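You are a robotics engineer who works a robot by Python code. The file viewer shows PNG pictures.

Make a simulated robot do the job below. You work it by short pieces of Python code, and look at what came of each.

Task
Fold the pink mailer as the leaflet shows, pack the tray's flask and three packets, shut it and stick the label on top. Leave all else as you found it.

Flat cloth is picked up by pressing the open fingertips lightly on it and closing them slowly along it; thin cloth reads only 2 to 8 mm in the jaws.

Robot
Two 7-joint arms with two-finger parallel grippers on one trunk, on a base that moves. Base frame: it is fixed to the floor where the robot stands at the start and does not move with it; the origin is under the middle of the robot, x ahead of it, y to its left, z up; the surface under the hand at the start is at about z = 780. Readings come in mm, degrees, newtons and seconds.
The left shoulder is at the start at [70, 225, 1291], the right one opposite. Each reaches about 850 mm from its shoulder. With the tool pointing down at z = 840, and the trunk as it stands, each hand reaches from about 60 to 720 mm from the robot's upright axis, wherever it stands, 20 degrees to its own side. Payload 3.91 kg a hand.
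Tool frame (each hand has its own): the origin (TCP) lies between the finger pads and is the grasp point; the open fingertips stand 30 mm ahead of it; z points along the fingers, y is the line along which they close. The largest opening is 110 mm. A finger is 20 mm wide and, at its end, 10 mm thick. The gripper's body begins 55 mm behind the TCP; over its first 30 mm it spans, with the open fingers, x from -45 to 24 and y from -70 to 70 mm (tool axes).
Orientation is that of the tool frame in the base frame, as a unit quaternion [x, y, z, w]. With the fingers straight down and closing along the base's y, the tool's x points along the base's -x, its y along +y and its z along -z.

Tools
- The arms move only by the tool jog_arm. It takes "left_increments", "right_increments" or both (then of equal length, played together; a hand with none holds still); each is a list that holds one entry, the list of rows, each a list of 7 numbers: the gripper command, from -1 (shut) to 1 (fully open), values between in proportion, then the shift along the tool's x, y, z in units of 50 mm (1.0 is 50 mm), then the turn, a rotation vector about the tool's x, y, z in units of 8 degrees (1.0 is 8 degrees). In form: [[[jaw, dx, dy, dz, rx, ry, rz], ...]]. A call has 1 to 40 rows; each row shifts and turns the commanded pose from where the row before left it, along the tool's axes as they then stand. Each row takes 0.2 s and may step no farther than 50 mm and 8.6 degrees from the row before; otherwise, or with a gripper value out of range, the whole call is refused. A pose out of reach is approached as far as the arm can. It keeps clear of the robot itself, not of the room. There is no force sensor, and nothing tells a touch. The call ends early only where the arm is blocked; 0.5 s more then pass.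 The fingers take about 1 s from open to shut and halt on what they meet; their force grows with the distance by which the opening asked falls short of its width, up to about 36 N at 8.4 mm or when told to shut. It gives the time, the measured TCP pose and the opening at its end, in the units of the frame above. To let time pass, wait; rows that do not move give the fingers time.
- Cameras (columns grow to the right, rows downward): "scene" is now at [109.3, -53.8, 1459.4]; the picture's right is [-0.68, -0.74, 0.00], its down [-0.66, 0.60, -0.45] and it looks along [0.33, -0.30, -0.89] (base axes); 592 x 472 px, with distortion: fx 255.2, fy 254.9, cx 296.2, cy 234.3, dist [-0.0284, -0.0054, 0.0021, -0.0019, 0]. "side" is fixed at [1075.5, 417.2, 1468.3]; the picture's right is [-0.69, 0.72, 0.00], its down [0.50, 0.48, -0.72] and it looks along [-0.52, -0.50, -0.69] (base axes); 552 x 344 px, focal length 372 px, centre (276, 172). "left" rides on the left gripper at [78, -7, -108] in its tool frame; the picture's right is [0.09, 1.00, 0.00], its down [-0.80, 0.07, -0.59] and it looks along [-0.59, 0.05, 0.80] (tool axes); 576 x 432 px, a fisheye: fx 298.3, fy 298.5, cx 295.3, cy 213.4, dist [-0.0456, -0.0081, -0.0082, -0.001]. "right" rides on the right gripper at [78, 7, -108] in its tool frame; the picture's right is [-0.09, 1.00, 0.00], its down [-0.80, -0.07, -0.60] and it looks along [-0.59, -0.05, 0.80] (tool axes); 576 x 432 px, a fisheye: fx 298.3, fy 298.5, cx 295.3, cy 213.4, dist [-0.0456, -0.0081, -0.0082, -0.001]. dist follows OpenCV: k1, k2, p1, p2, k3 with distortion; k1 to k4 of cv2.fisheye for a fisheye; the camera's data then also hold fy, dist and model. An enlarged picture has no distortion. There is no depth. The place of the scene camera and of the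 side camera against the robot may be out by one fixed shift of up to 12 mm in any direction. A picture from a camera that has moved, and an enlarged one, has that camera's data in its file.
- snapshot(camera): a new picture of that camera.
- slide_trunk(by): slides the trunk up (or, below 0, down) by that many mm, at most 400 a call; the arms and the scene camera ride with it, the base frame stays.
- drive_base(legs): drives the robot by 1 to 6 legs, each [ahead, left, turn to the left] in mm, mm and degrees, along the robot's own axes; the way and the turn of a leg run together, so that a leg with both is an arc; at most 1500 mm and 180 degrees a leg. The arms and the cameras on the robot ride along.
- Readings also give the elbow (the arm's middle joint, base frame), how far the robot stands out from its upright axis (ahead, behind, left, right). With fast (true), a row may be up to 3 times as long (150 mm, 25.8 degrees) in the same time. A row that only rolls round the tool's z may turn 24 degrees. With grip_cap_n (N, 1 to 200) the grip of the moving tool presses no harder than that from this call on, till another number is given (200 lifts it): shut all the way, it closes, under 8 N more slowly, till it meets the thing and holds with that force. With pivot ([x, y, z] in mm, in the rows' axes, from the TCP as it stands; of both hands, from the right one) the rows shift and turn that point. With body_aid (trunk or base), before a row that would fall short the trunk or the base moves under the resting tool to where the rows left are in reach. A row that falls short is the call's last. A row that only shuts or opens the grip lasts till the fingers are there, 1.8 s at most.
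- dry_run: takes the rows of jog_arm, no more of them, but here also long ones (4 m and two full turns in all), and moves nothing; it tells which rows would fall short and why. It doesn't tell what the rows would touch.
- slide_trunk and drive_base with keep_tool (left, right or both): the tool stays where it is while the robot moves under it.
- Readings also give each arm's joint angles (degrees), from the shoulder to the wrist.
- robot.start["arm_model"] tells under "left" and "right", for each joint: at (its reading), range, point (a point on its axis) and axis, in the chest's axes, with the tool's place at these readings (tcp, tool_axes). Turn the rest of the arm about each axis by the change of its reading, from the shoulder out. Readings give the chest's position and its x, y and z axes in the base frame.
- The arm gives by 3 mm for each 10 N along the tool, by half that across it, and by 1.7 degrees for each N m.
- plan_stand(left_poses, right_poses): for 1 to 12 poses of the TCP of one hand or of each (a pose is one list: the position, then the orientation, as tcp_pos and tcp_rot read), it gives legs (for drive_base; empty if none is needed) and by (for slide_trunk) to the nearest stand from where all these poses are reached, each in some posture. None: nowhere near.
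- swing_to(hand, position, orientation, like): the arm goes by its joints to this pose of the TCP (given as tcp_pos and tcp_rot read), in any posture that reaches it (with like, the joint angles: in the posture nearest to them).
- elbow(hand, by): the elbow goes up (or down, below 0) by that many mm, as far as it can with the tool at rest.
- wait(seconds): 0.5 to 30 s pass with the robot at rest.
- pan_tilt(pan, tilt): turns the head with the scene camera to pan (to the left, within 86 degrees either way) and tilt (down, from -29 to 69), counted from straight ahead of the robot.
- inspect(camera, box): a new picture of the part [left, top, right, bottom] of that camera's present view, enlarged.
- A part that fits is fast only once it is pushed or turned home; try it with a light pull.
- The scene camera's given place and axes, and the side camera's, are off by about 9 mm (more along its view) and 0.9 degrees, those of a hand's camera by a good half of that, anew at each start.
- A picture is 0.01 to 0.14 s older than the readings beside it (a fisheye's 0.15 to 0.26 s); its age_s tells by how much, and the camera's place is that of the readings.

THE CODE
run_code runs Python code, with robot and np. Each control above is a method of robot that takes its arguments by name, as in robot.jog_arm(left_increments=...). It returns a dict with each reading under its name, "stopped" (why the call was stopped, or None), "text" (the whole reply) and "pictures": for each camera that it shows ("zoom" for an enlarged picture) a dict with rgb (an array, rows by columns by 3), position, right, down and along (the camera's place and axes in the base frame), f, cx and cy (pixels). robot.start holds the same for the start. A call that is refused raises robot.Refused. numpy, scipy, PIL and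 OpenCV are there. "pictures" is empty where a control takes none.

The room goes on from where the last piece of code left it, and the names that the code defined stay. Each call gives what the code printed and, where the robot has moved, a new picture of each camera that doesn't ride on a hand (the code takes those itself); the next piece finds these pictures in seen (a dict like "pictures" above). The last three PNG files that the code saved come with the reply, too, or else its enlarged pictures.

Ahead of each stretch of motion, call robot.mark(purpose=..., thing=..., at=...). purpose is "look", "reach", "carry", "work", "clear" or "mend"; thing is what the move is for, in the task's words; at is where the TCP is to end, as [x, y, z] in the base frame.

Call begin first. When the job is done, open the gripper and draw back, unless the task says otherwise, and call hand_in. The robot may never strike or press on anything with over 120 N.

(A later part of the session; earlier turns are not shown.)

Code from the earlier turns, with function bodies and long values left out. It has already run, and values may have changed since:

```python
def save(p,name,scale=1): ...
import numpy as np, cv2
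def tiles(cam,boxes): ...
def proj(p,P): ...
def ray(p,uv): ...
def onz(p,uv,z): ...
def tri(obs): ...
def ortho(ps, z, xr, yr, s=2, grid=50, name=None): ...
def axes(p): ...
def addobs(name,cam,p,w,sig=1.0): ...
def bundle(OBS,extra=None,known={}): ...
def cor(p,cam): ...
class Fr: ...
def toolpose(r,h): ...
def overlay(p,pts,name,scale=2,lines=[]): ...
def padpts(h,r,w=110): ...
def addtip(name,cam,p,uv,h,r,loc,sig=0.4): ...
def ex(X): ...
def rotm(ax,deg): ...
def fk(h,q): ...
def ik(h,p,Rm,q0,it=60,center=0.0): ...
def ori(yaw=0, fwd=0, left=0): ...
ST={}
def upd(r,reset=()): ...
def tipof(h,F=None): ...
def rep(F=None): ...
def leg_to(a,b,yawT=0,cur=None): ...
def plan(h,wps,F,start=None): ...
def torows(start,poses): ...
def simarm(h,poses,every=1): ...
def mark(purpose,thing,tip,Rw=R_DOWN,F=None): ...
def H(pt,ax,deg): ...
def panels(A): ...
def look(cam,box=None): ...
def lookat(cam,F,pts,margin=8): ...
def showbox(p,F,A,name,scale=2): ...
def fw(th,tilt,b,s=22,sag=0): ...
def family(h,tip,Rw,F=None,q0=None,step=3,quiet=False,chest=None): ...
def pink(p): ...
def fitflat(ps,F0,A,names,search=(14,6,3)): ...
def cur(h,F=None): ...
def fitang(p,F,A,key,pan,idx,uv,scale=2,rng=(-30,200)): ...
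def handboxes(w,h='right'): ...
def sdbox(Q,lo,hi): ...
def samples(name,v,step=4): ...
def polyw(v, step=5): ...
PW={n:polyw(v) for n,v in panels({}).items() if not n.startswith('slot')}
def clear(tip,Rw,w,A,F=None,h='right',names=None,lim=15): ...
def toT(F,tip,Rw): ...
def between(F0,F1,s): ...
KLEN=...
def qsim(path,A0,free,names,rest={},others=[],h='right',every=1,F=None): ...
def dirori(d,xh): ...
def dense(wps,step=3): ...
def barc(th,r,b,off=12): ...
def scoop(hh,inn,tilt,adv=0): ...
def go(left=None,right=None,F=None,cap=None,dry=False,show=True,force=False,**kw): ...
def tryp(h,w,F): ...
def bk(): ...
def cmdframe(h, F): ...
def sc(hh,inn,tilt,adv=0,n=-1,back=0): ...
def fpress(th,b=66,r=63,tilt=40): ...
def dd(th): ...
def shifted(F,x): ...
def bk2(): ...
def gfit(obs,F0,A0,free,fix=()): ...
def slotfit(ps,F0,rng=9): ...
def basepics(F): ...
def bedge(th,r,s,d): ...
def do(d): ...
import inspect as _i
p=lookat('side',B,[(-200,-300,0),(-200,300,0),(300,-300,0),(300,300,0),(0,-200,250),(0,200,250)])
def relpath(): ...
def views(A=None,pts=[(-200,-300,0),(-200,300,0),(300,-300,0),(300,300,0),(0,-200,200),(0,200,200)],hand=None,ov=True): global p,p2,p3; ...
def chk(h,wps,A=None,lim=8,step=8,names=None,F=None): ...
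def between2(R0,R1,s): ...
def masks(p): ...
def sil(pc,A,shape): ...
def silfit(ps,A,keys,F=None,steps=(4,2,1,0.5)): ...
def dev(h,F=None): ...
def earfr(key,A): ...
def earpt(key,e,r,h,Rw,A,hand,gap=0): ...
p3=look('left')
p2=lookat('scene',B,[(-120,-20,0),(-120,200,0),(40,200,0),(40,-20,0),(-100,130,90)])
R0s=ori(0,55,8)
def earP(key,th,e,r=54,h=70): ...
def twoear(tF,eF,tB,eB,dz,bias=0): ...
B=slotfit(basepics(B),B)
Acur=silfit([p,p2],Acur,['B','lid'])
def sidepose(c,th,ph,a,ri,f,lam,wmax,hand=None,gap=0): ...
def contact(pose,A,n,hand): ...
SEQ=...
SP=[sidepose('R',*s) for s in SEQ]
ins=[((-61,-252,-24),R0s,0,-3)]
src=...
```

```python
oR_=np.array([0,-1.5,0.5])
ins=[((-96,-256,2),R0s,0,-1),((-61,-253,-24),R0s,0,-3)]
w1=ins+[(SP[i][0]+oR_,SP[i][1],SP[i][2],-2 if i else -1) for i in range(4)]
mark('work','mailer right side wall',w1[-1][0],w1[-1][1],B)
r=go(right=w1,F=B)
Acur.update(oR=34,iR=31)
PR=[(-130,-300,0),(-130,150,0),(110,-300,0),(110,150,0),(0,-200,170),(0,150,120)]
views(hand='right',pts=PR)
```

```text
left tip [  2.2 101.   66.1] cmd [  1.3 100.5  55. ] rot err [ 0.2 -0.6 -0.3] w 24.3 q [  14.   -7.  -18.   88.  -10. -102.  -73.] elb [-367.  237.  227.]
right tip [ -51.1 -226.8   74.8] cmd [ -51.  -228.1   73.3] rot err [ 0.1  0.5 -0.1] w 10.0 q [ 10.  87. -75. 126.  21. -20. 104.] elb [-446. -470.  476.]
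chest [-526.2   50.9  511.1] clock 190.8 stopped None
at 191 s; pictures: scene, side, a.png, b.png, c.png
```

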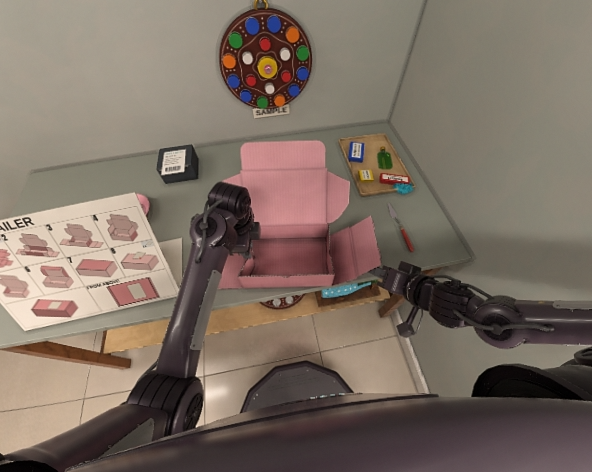

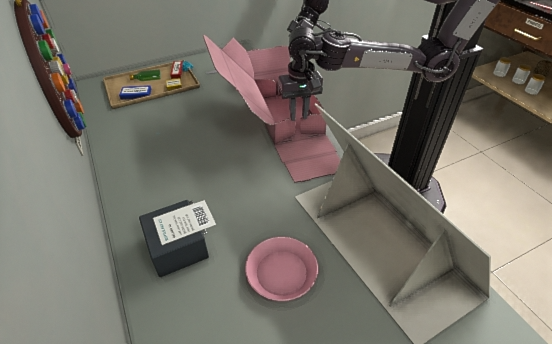

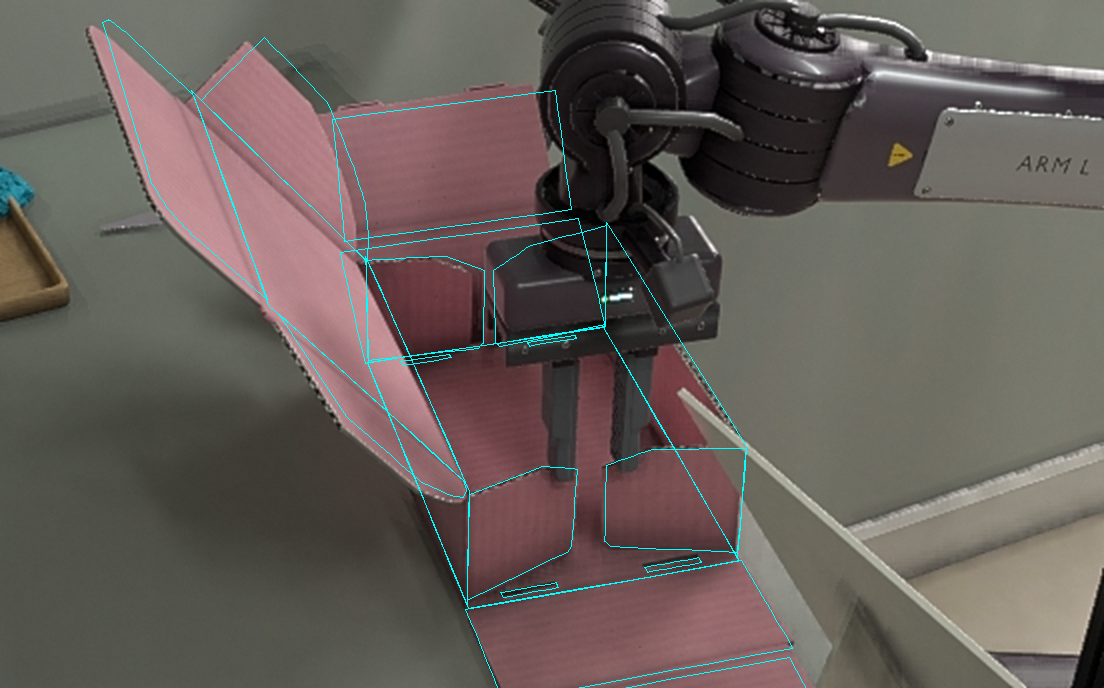

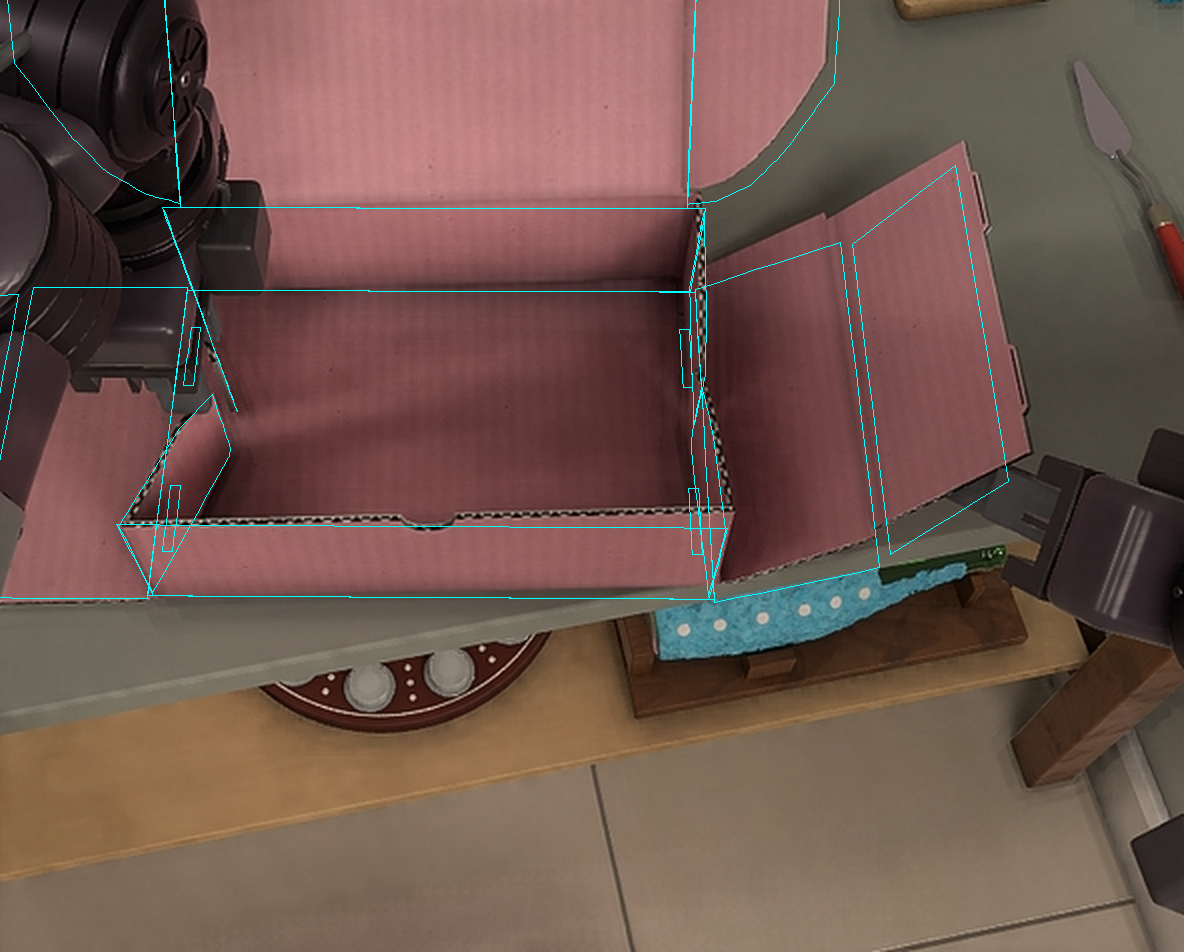

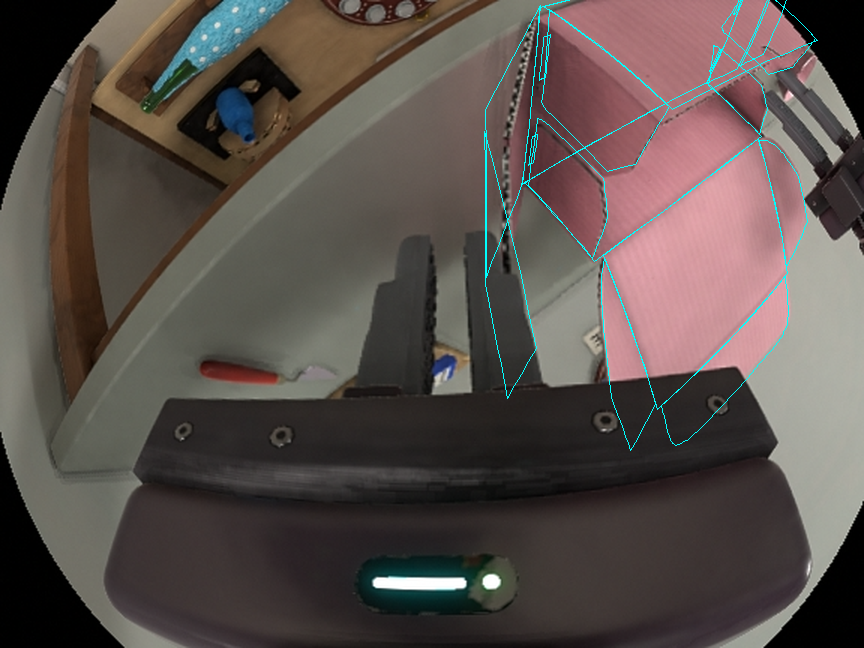

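```python
h2=lambda *x:np.array(x)/2
obs=[(p2,'iR',2,h2(964,143)),(p2,'iR',1,h2(1031,452)),(p2,'oR',2,h2(823,214)),(p2,'F',1,h2(733,512)),(p2,'F',2,h2(130,523)),(p2,'F',3,h2(152,596)),(p2,'B',1,h2(699,197)),(p2,'oR',0,h2(720,582)),
     (p,'iR',1,h2(538,85)),(p,'F',2,h2(746,446)),(p,'F',3,h2(737,555)),(p,'B',3,h2(467,606)),(p,'B',2,h2(468,492)),(p,'B',1,h2(358,258))]
x,res=gfit(obs,B,Acur,['oR','iR','F','B']); print(x.round(1),res.round(1))
pz=lookat('scene',B,[(-100,-260,0),(-100,-90,0),(90,-90,0),(90,-260,130),(-100,-260,130)]); save(pz,'b.png',2)
pz2=look('right',(200,0,520,260)); save(pz2,'c.png',1.5)
```

```text
[ 4.2 -0.2  0.8 -0.1 -0.2  1.6 42.3 10.6 90.9 92.3] [0.1 1.4 0.4 0.4 3.3 3.  0.9 1.5 1.2 1.4 1.2 0.7 2.  1. ]
at 191 s; pictures: b.png, c.png
```

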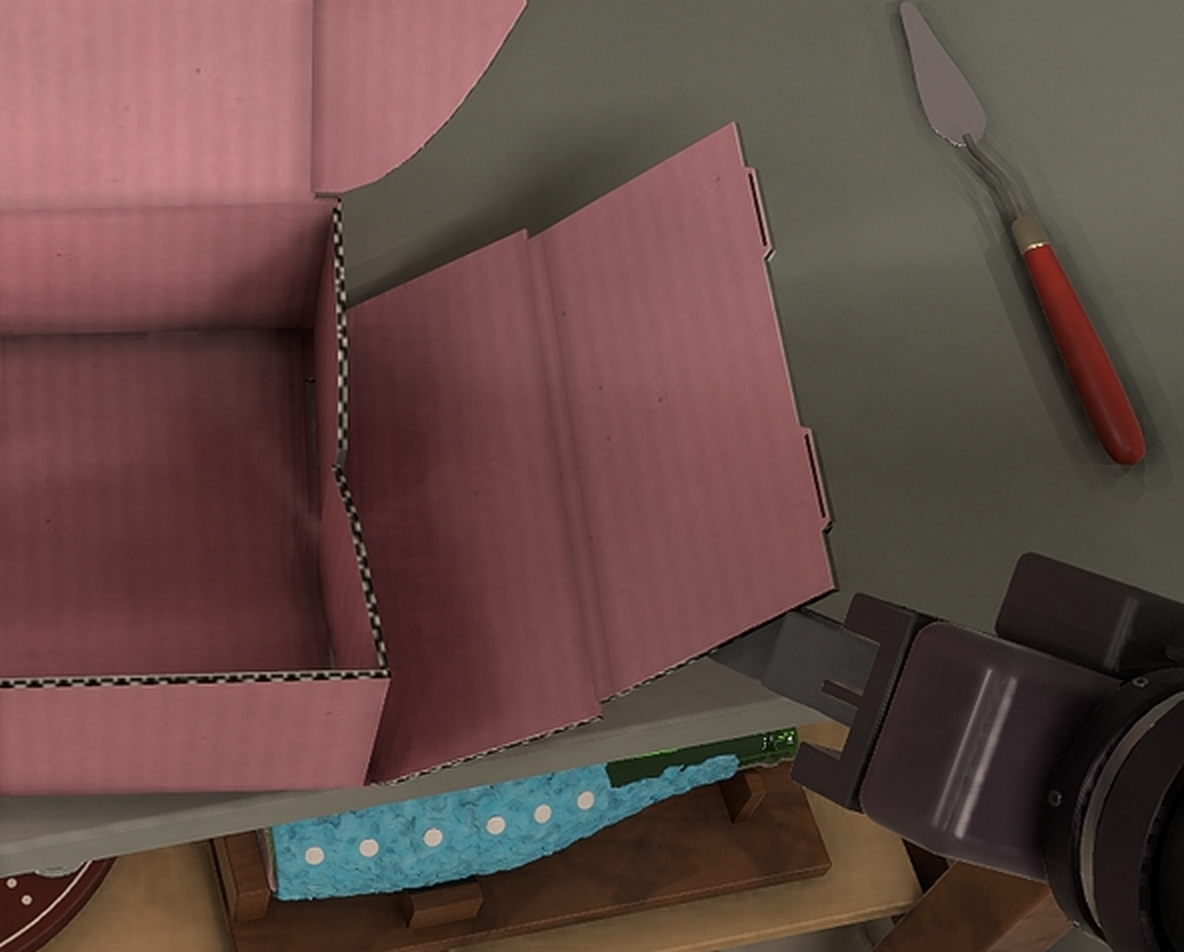

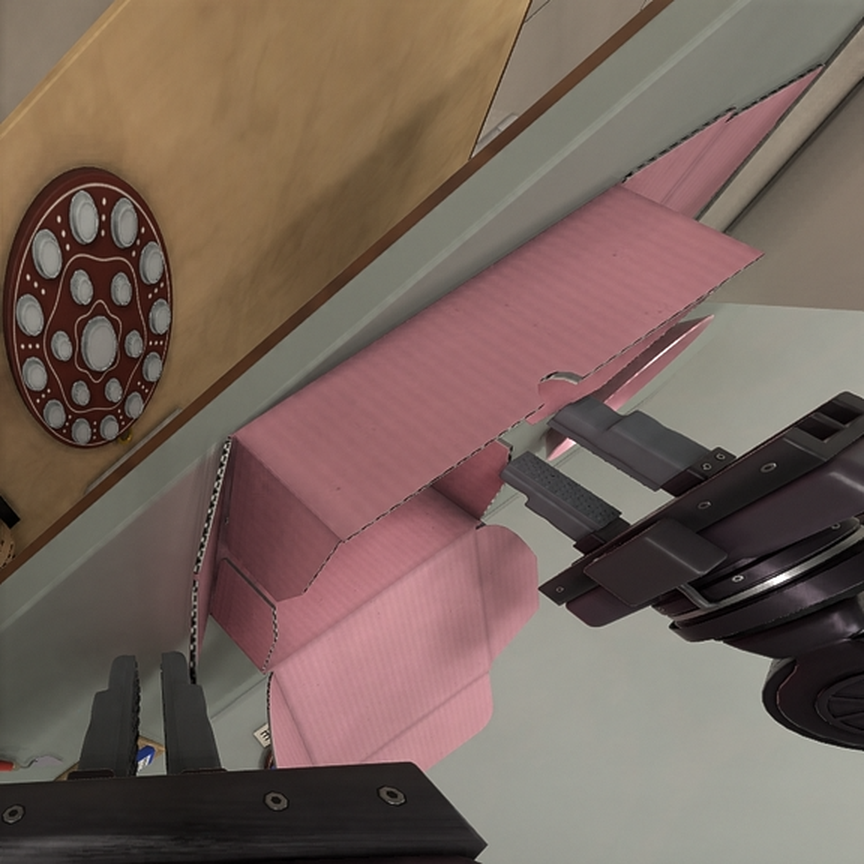

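```python
B=Fr(B.w([x[0],x[1],0]),B.yaw+x[5]); Acur.update(oR=42.3,iR=10.6,F=91.5,B=92)
print(cur('right',B)[0], contact(cur('right',B),Acur,'iR','right'), clear(tipof('right',B),cur('right',B)[1],10,Acur,B,'right',None,8))
SEQ=[(51,17,-61,41,35,39,16),(61,25,-59,45,29,44,28),(71,35,-57,48,23,46,44),(81,47,-55,50,18,47,62),(88,62,-53,51,14,47,78),(90,79,-51,51,11,45,86),(90,96,-50,51,9,41,90),(90,112,-49,51,7,34,90),(90,128,-48,51,6,27,90),(90,143,-48,51,5,19,90),(90,157,-48,51,4,12,90),(90,168,-48,51,4,6,90)]
SP=[sidepose('R',*s) for s in SEQ]
for s,w_ in zip(SEQ,SP):
    A2=dict(Acur); A2.update(oR=s[0],iR=s[1]); print(s[:2],w_[0].round(1),w_[2],contact(w_,A2,'iR','right'),clear(*w_,A2,B,'right',None,12))
_=go(right=[w_+(-2,) for w_ in SP],F=B,dry=True)
```

```text
[ -61.7 -226.3   73.3] (-74, 62) {'iR': '-4 fin+'}
(51, 17) [ -61. -210.   94.] 16.0 (-71, 38) {'iR': '-0 tip+'}
(61, 25) [ -59.  -189.5  106.2] 28.0 (-66, 44) {'iR': '-0 tip+'}
(71, 35) [ -57.  -163.4  109.4] 44.0 (-66, 51) {'iR': '-0 tip+'}
(81, 47) [ -55.  -133.    99.1] 62.0 (-61, 55) {'iR': '-0 tip+'}
(88, 62) [ -53.  -108.3   86.4] 63.0 (-62, 49) {'eFR': '5 tip-', 'oR': '-0 tip-', 'iR': '-0 tip+'}
(90, 79) [ -51.  -102.1   68.8] 73.0 (-62, 49) {'eFR': '3 tip-', 'oR': '-0 tip-', 'iR': '-0 tip+'}
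(90, 96) [ -50.  -100.8   56.1] 72.0 (-57, 49) {'eFR': '4 tip-', 'oR': '-0 tip-', 'iR': '-0 tip+'}
(90, 112) [ -49.  -101.4   48. ] 63.0 (-57, 49) {'eFR': '4 tip-', 'oR': '-0 tip-', 'iR': '-0 tip+'}
(90, 128) [ -48.  -103.8   40.5] 51.5 (-57, 49) {'eFR': '3 tip-', 'oR': '-0 tip-', 'iR': '-0 tip+'}
(90, 143) [ -48.  -108.2   35.2] 40.0 (-57, 51) {'eFR': '4 tip-', 'oR': '-0 tip-', 'iR': '-0 tip+'}
(90, 157) [ -48.  -113.    31.2] 28.5 (-57, 51) {'eFR': '4 tip-', 'oR': '-0 tip-', 'iR': '-0 tip+'}
(90, 168) [ -48.  -117.2   29.1] 19.0 (-57, 51) {'eFR': '3 tip-', 'oR': '-0 tip-', 'iR': '-0 tip+'}
24 rows; every row is in reach
right max ik err 0.0 end q [ 46.  45. -72. 103. -73. -32. 146.] elb [-292. -370.  360.]
at 191 s; pictures: scene, side
```

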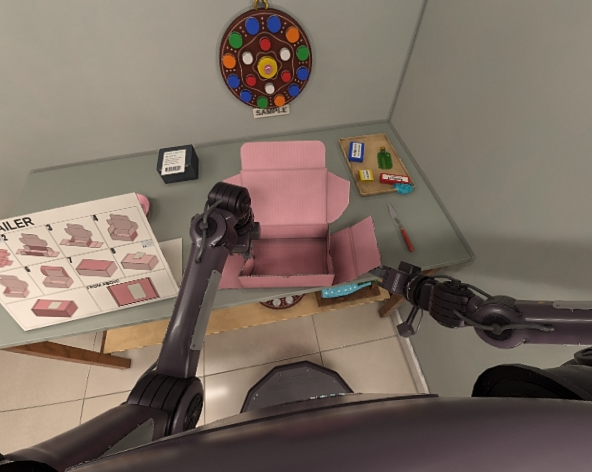

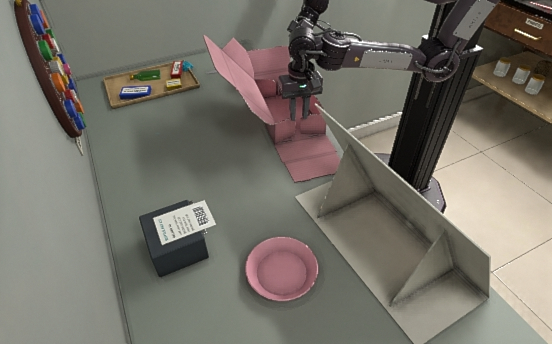

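```python
def widen(pose,w,s=-1):
    tip,Rw,w0=pose; return tip+s*Rw[:,1]*(w-w0)/2,Rw,w
SP[4]=widen(SP[4],72); SP[5]=widen(SP[5],76)
w1=[(SP[i][0]+oR_,SP[i][1],SP[i][2],-2) for i in range(5)]
mark('work','mailer right side wall',w1[-1][0],w1[-1][1],B)
r=go(right=w1,F=B)
Acur.update(oR=88,iR=62)
views(hand='right',pts=PR)
```

```text
left tip [  2.3 100.4  64. ] cmd [ -0.1 100.8  55. ] rot err [ 0.1 -0.9 -0.4] w 24.4 q [  13.   -6.  -18.   88.  -10. -102.  -72.] elb [-369.  234.  227.]
right tip [ -53.  -110.2   87.2] cmd [ -53.  -112.8   83.6] rot err [ 0.4 -0.1  0. ] w 72.2 q [ 25.  74. -67. 116. -18.   0. 124.] elb [-409. -458.  423.]
chest [-525.    49.8  510.9] clock 193.2 stopped None
at 193 s; pictures: scene, side, a.png, b.png, c.png
```

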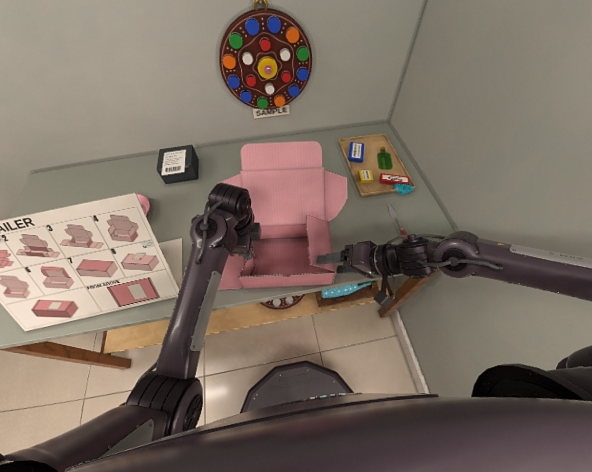

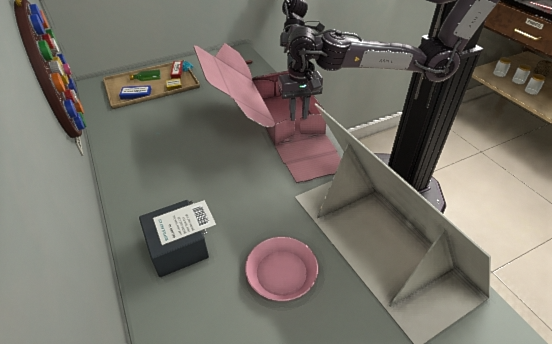

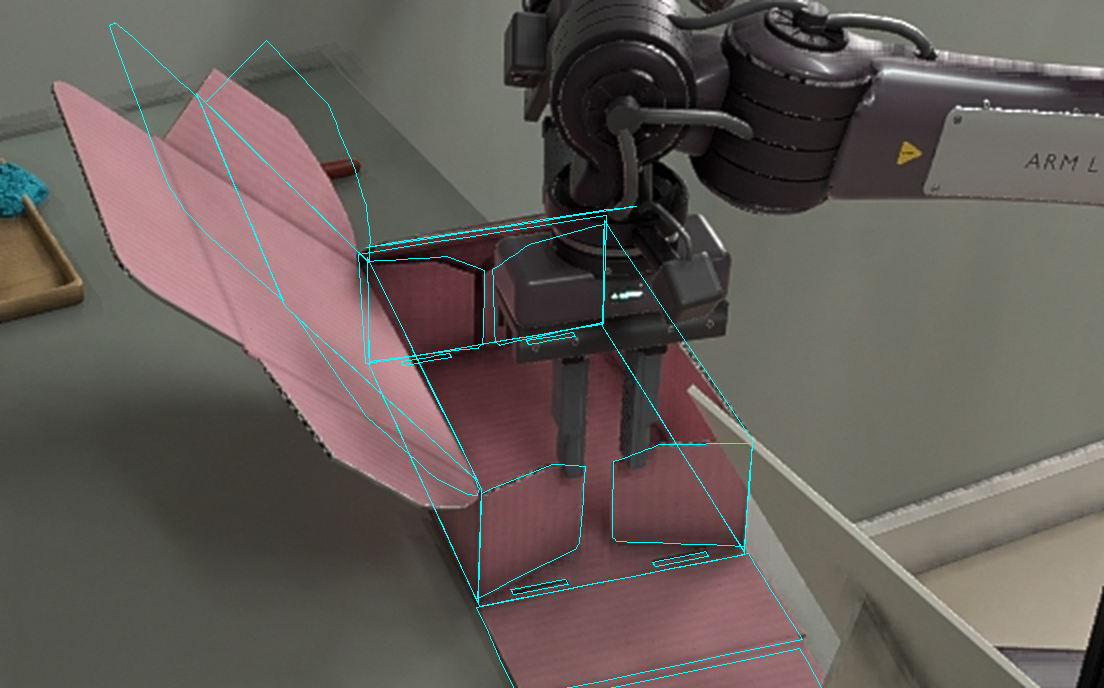

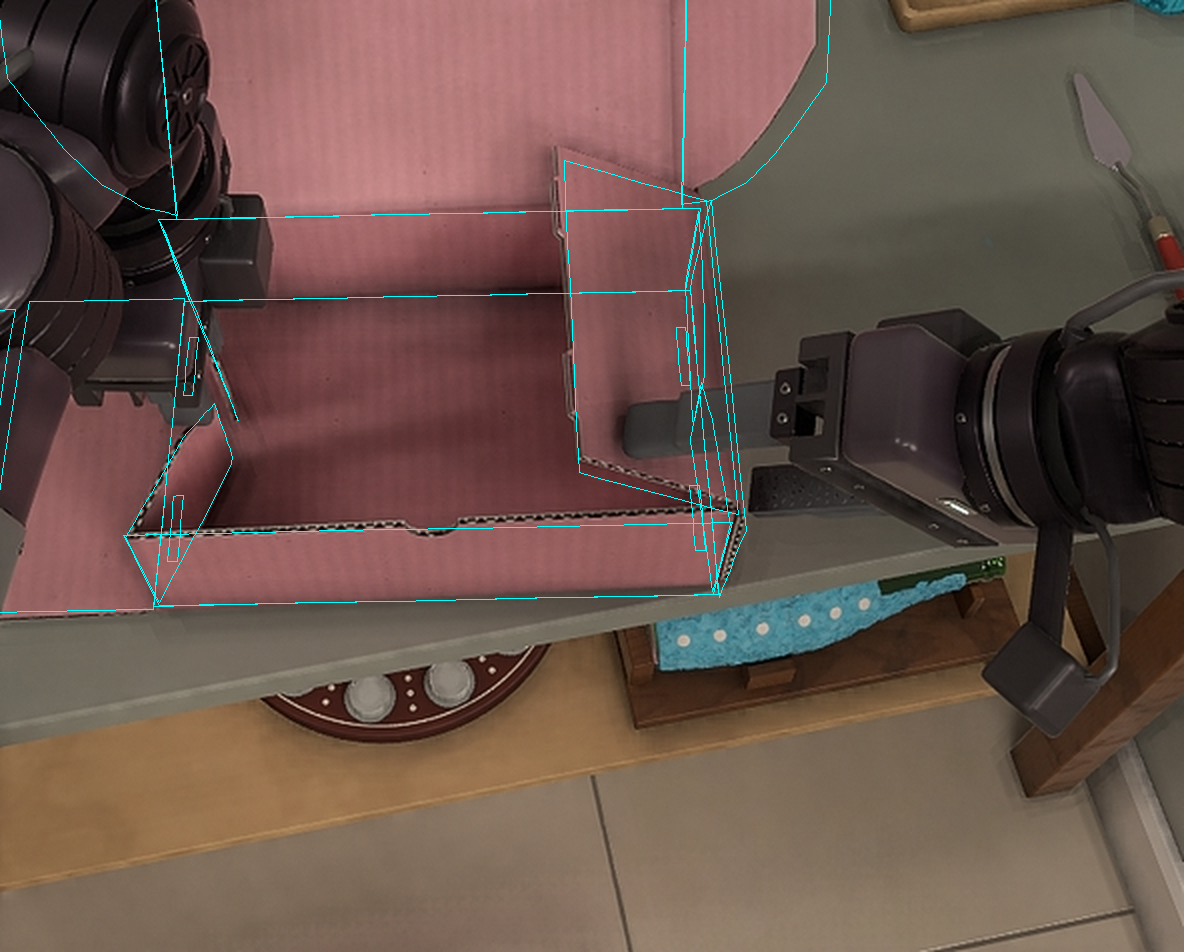

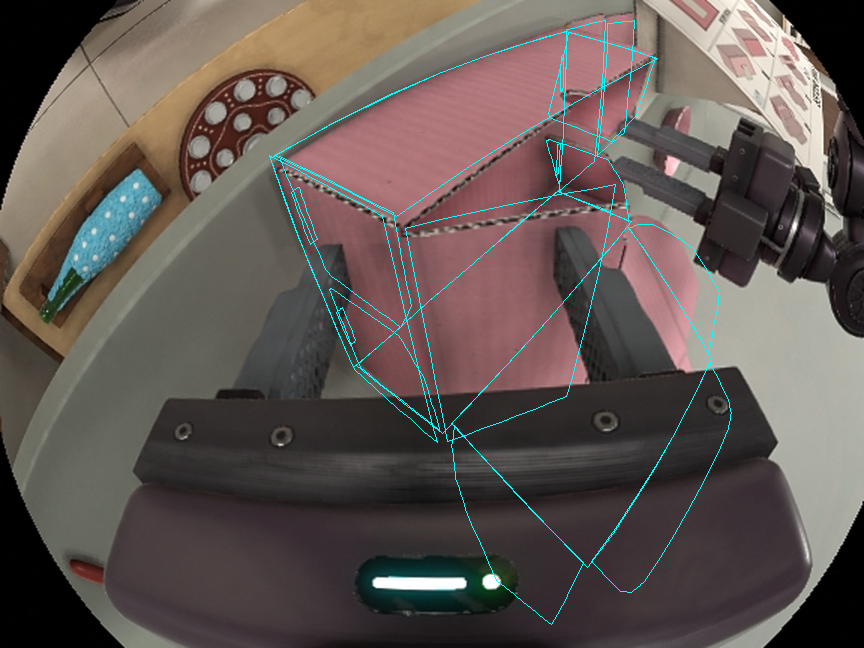

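```python
obs=[(p2,'iR',2,h2(556,147)),(p2,'iR',1,h2(580,460)),(p2,'F',1,h2(735,511)),(p2,'F',2,h2(126,536)),(p2,'F',3,h2(156,606)),(p2,'F',0,h2(718,592)),
     (p,'F',2,h2(752,440)),(p,'F',3,h2(745,551)),(p,'B',3,h2(479,605)),(p,'B',2,h2(479,492)),(p,'B',1,h2(362,256)),(p3,'F',0,np.array([275,157])/1.5),(p3,'iR',1,np.array([626,207])/1.5),(p3,'iR',0,np.array([410,233])/1.5)]
x,res=gfit(obs,B,Acur,['oR','iR','F','B']); print(x.round(1),res.round(1))
pz=lookat('side',B,[(-90,-140,0),(-90,-40,0),(110,-40,0),(110,-140,130),(-90,-140,130)]); save(pz,'a.png',2)
pl=look('left'); save(pl,'b.png',2)
pz2=look('right',(150,60,480,330)); save(pz2,'c.png',2)
```

```text
[ 0.8 -0.1  0.4 -0.3  0.4  0.6 90.2 55.3 92.  91. ] [2.7 0.4 1.4 1.  2.4 1.8 0.3 0.8 0.2 0.4 1.4 2.  3.6 1.8]
at 193 s; pictures: a.png, b.png, c.png
```

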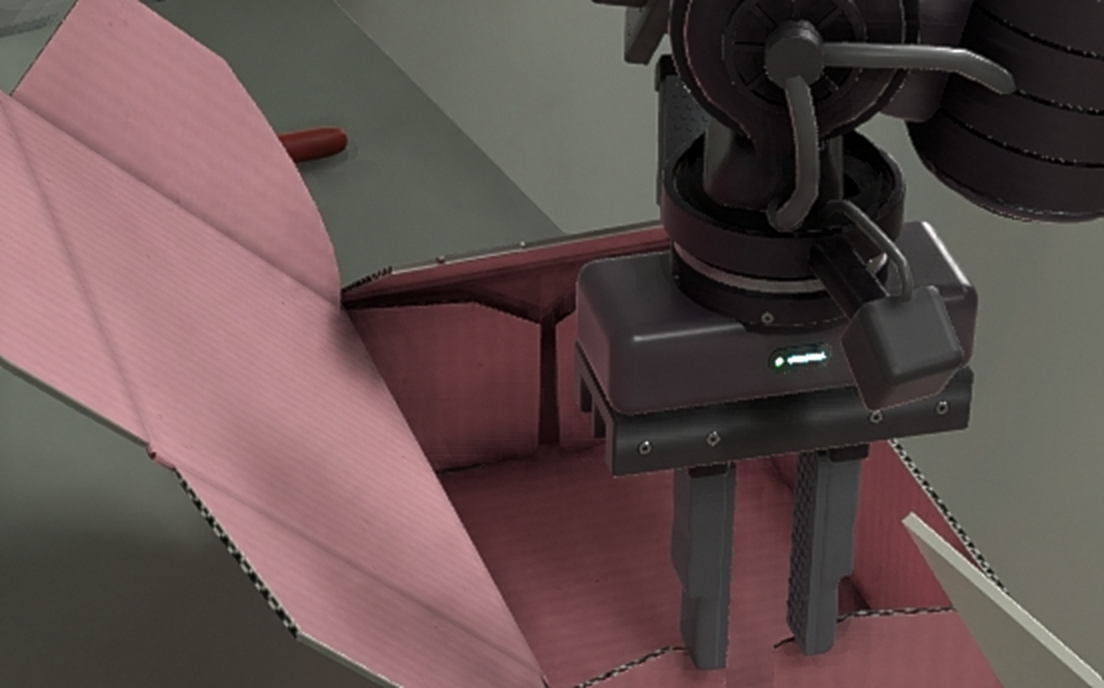

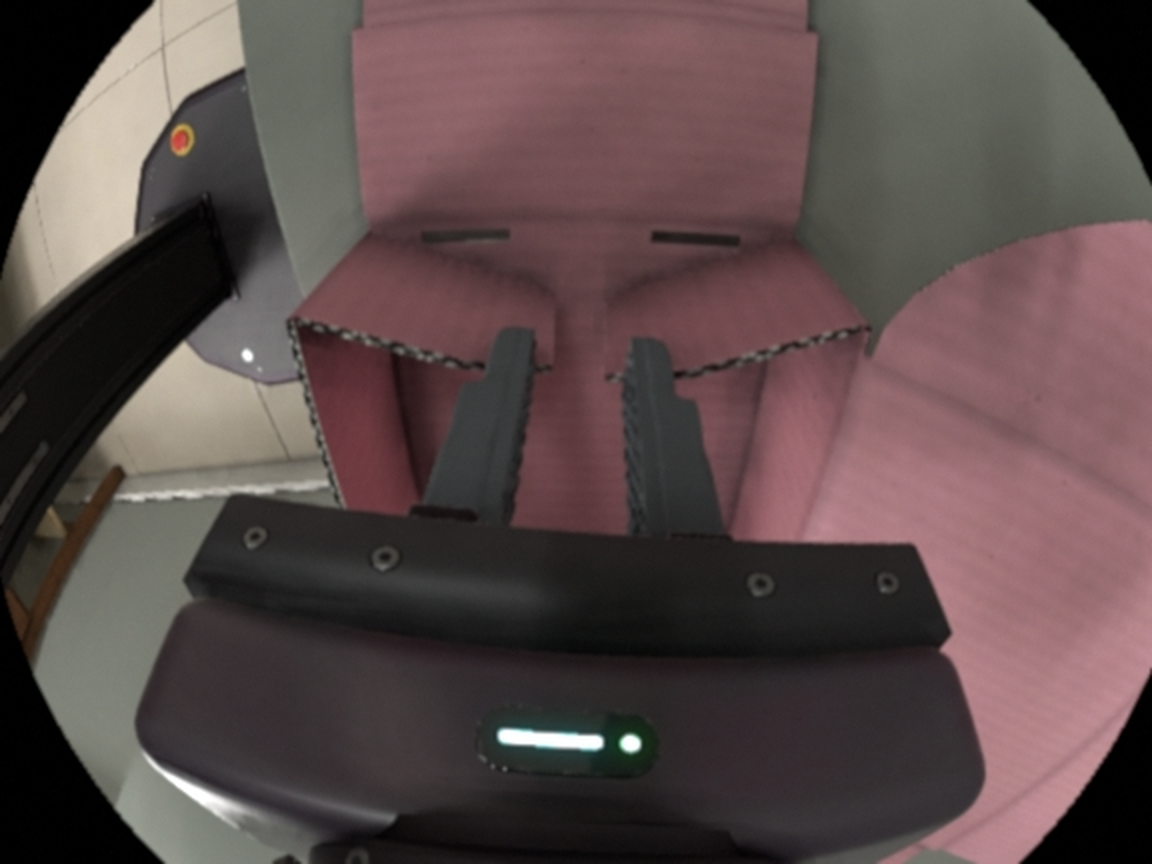

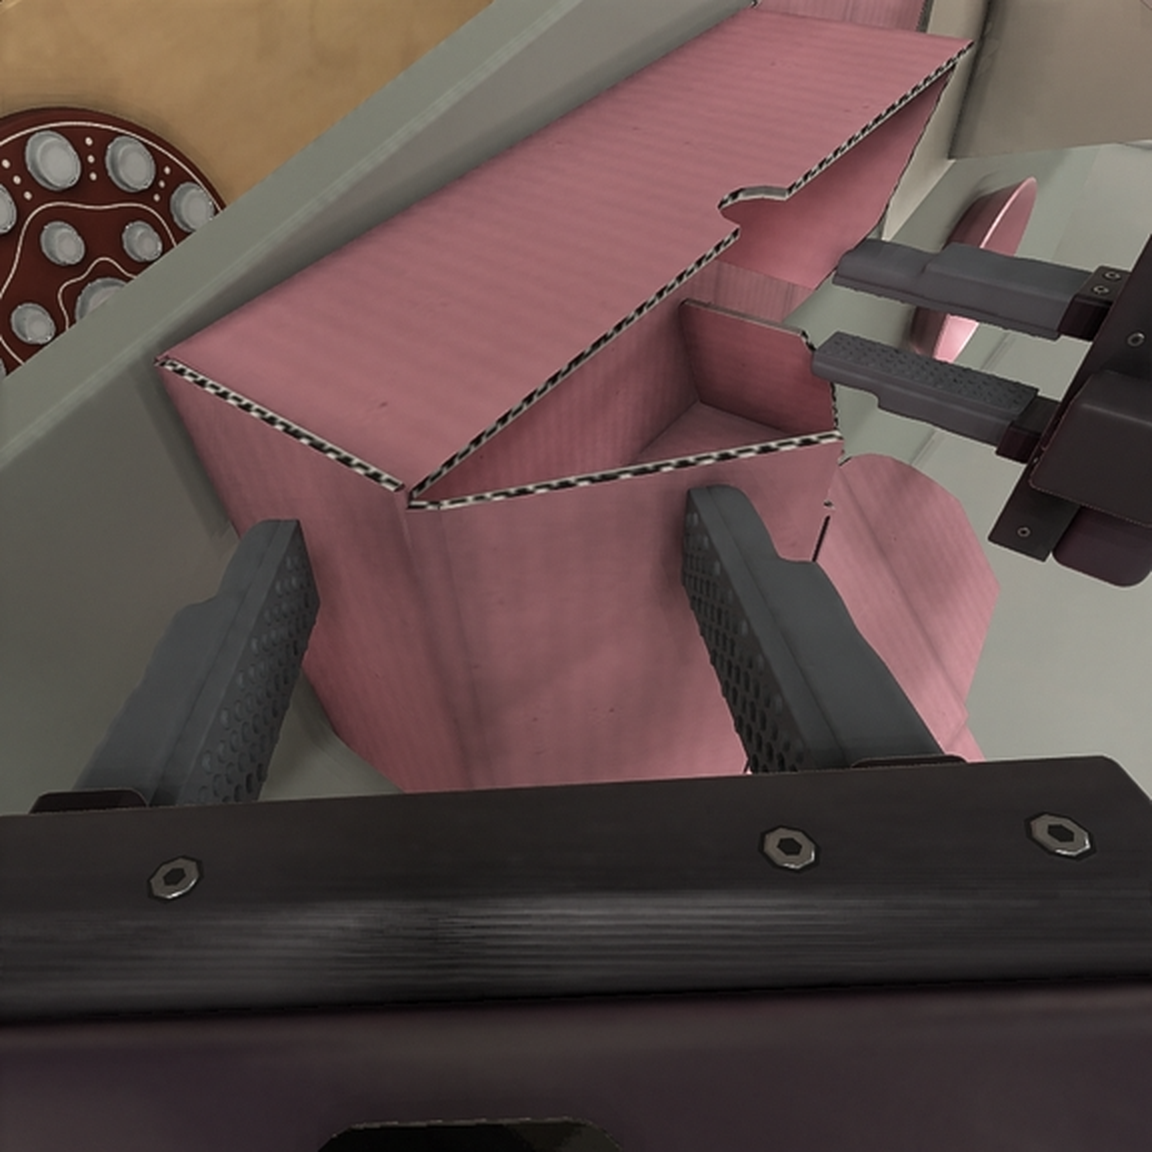

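```python
B=Fr(B.w([x[0],x[1],0]),B.yaw+x[5]); Acur.update(oR=90,iR=56,F=92,B=91,lid=-52)
print(tipof('right',B),dev('right'))
for i in(5,6,7):
    r=go(right=[(SP[i][0]+oR_,SP[i][1],SP[i][2],-2)],F=B,show=False)
    print(SEQ[i][:2],tipof('right',B),dev('right'),ST['right_grip_width'],SP[i][2],'| L',tipof('left',B))
    if np.linalg.norm(dev('right'))>7: break
Acur.update(iR=SEQ[i][1])
views(hand='right',pts=PR); pz2=look('right',(150,60,480,330)); save(pz2,'c.png',2)
```

```text
[ -54.9 -109.6   87.2] [0.1 2.6 3.6]
(90, 79) [ -50.8 -103.8   70.2] [0.2 0.9 1.9] 76.0 76 | L [  2.6 100.4  64. ]
(90, 96) [ -50.7 -103.1   57.9] [-0.7 -0.8  1.3] 69.7 72.0 | L [  2.5 100.4  64.1]
(90, 112) [ -49.2 -103.5   50.8] [-0.2 -0.5  2.3] 63.3 63.0 | L [  2.5 101.   64.5]
at 196 s; pictures: scene, side, a.png, b.png, c.png
```

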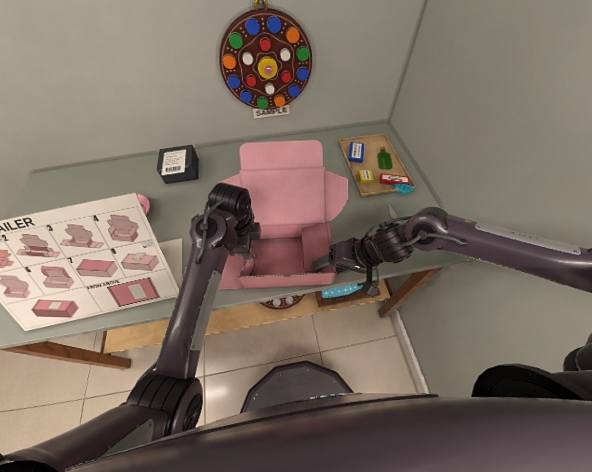

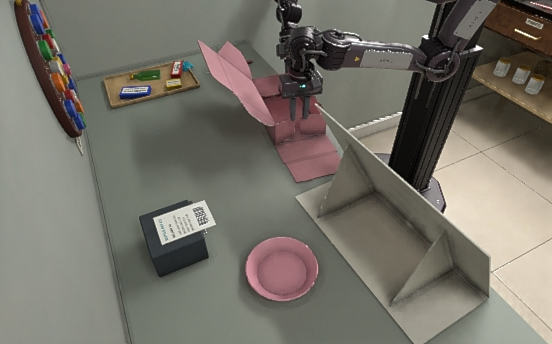

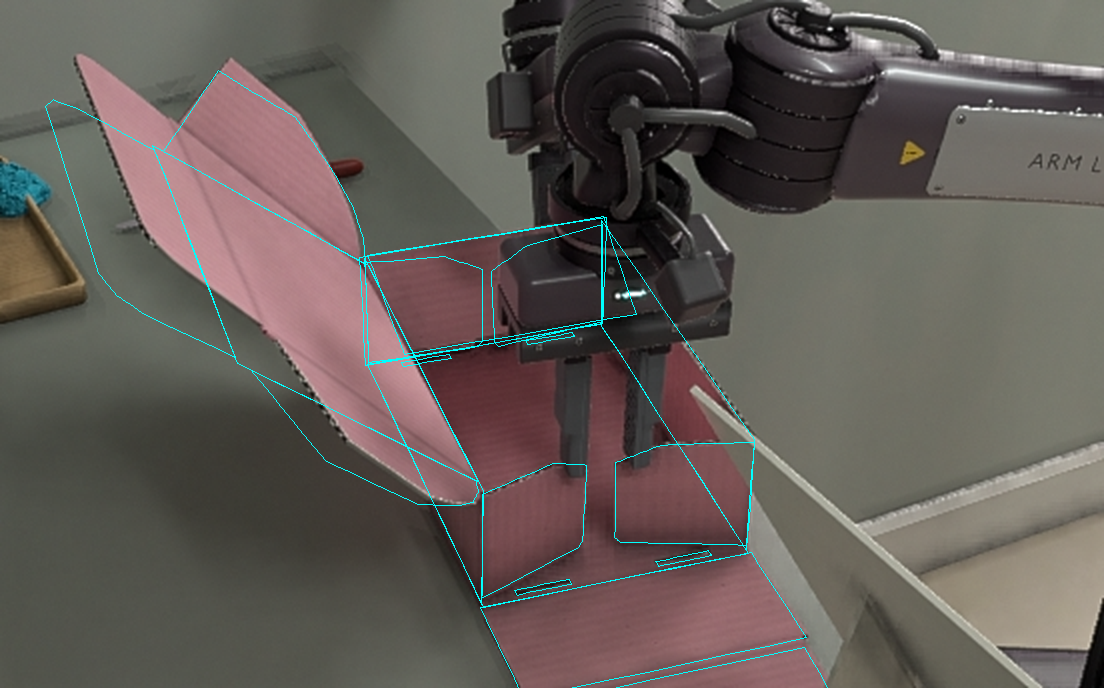

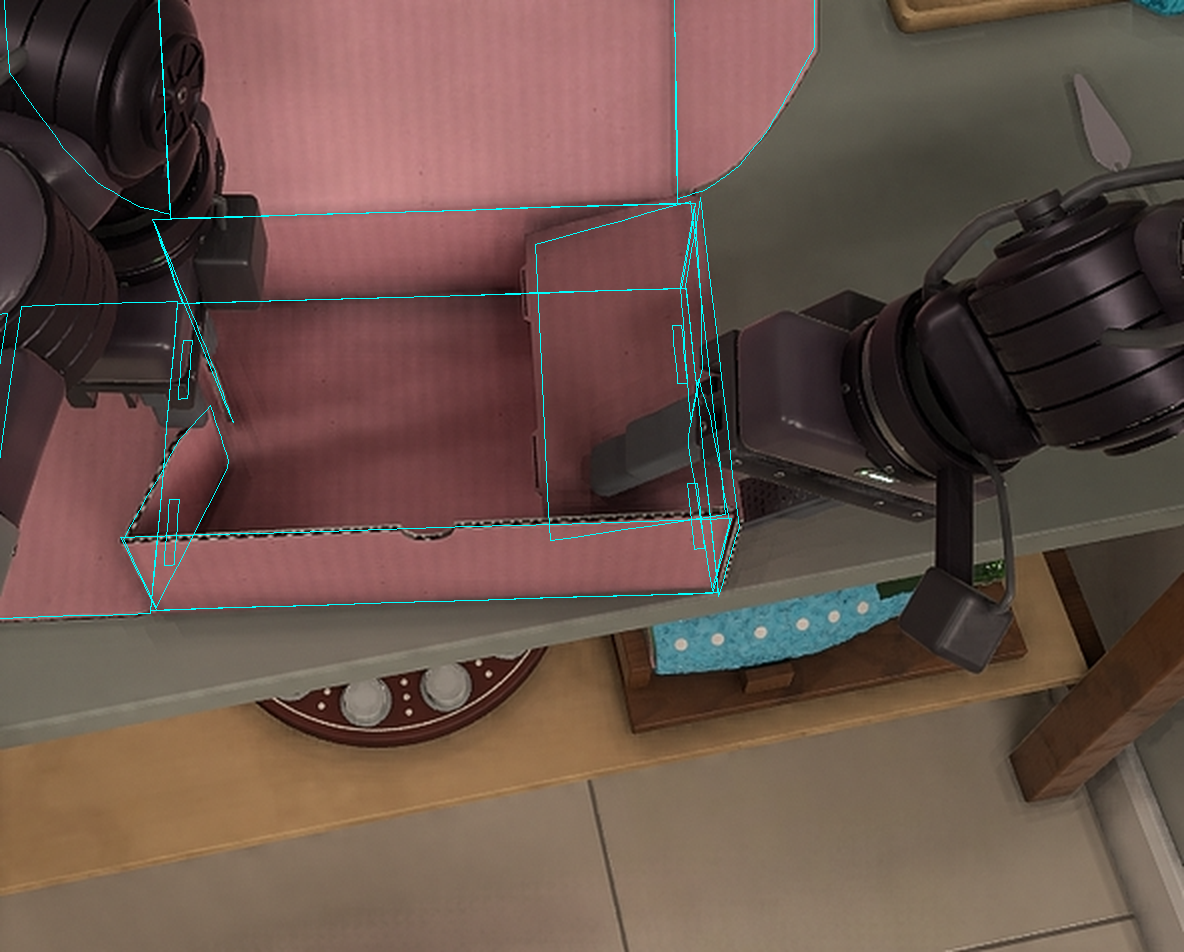

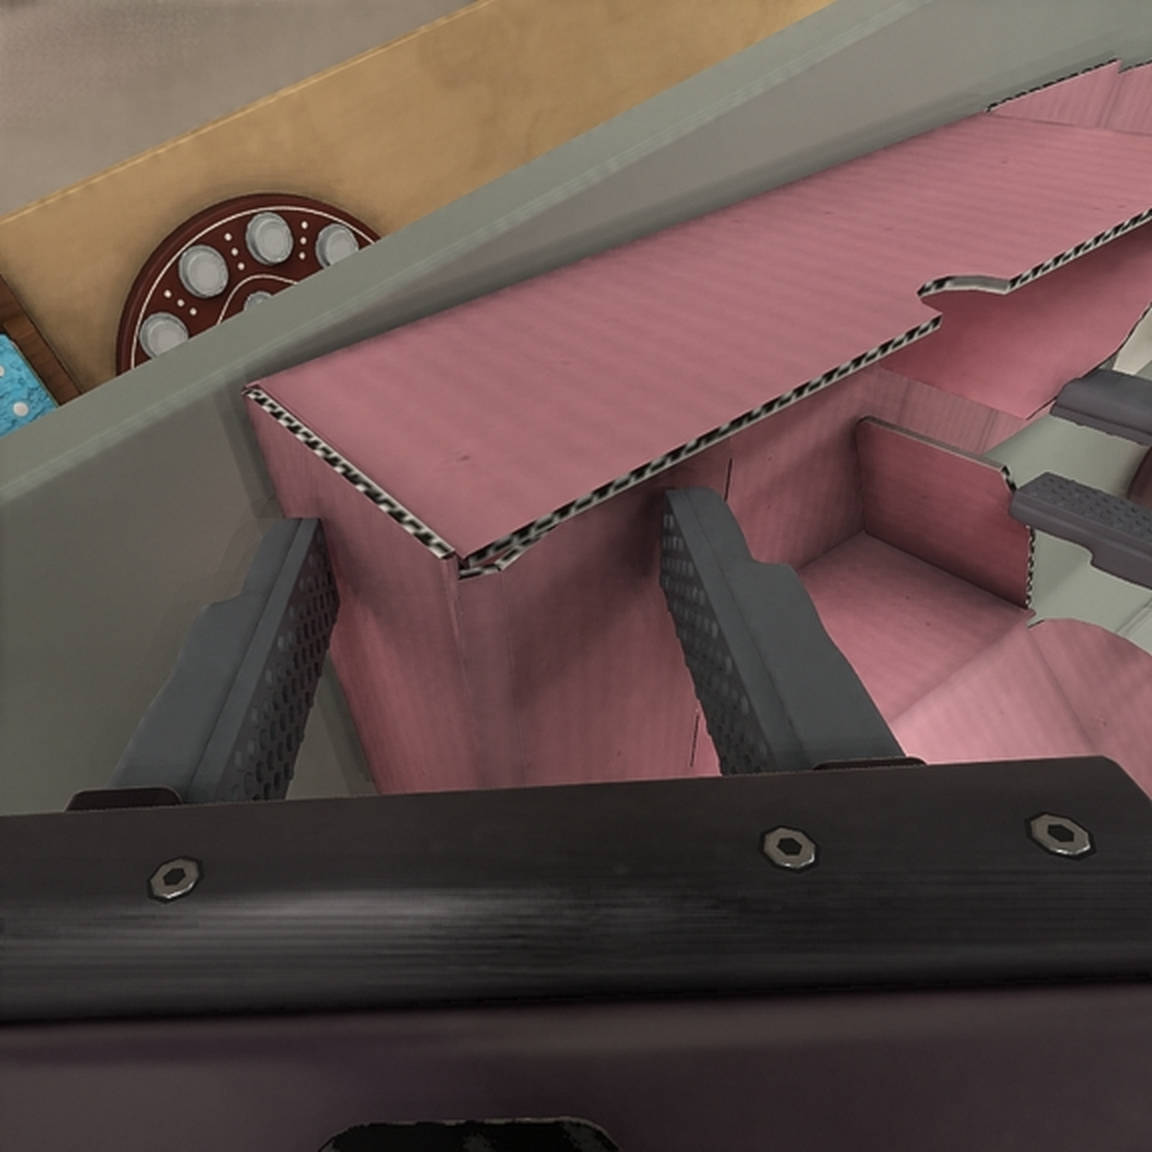

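```python
Acur.update(lid=-46,wR=30)
for ii in([8,9],[10,11]):
    r=go(right=[(SP[i][0]+oR_,SP[i][1],SP[i][2],-2) for i in ii],F=B,show=False); i=ii[-1]
    print(SEQ[i][:2],tipof('right',B),dev('right'),ST['right_grip_width'],SP[i][2],'| L',tipof('left',B))
    if np.linalg.norm(dev('right'))>7: break
Acur.update(iR=SEQ[i][1])
views(hand='right',pts=PR); pz2=look('right',(150,60,480,330)); save(pz2,'c.png',2)
```

```text
(90, 143) [ -47.3 -110.2   34.7] [ 0.7 -0.5 -0.9] 40.4 40.0 | L [  2.2 102.1  64.9]
(90, 168) [ -48.2 -119.1   29.7] [-0.2 -0.3  0.2] 18.9 19.0 | L [  2.1 101.9  64.9]
at 199 s; pictures: scene, side, a.png, b.png, c.png
```

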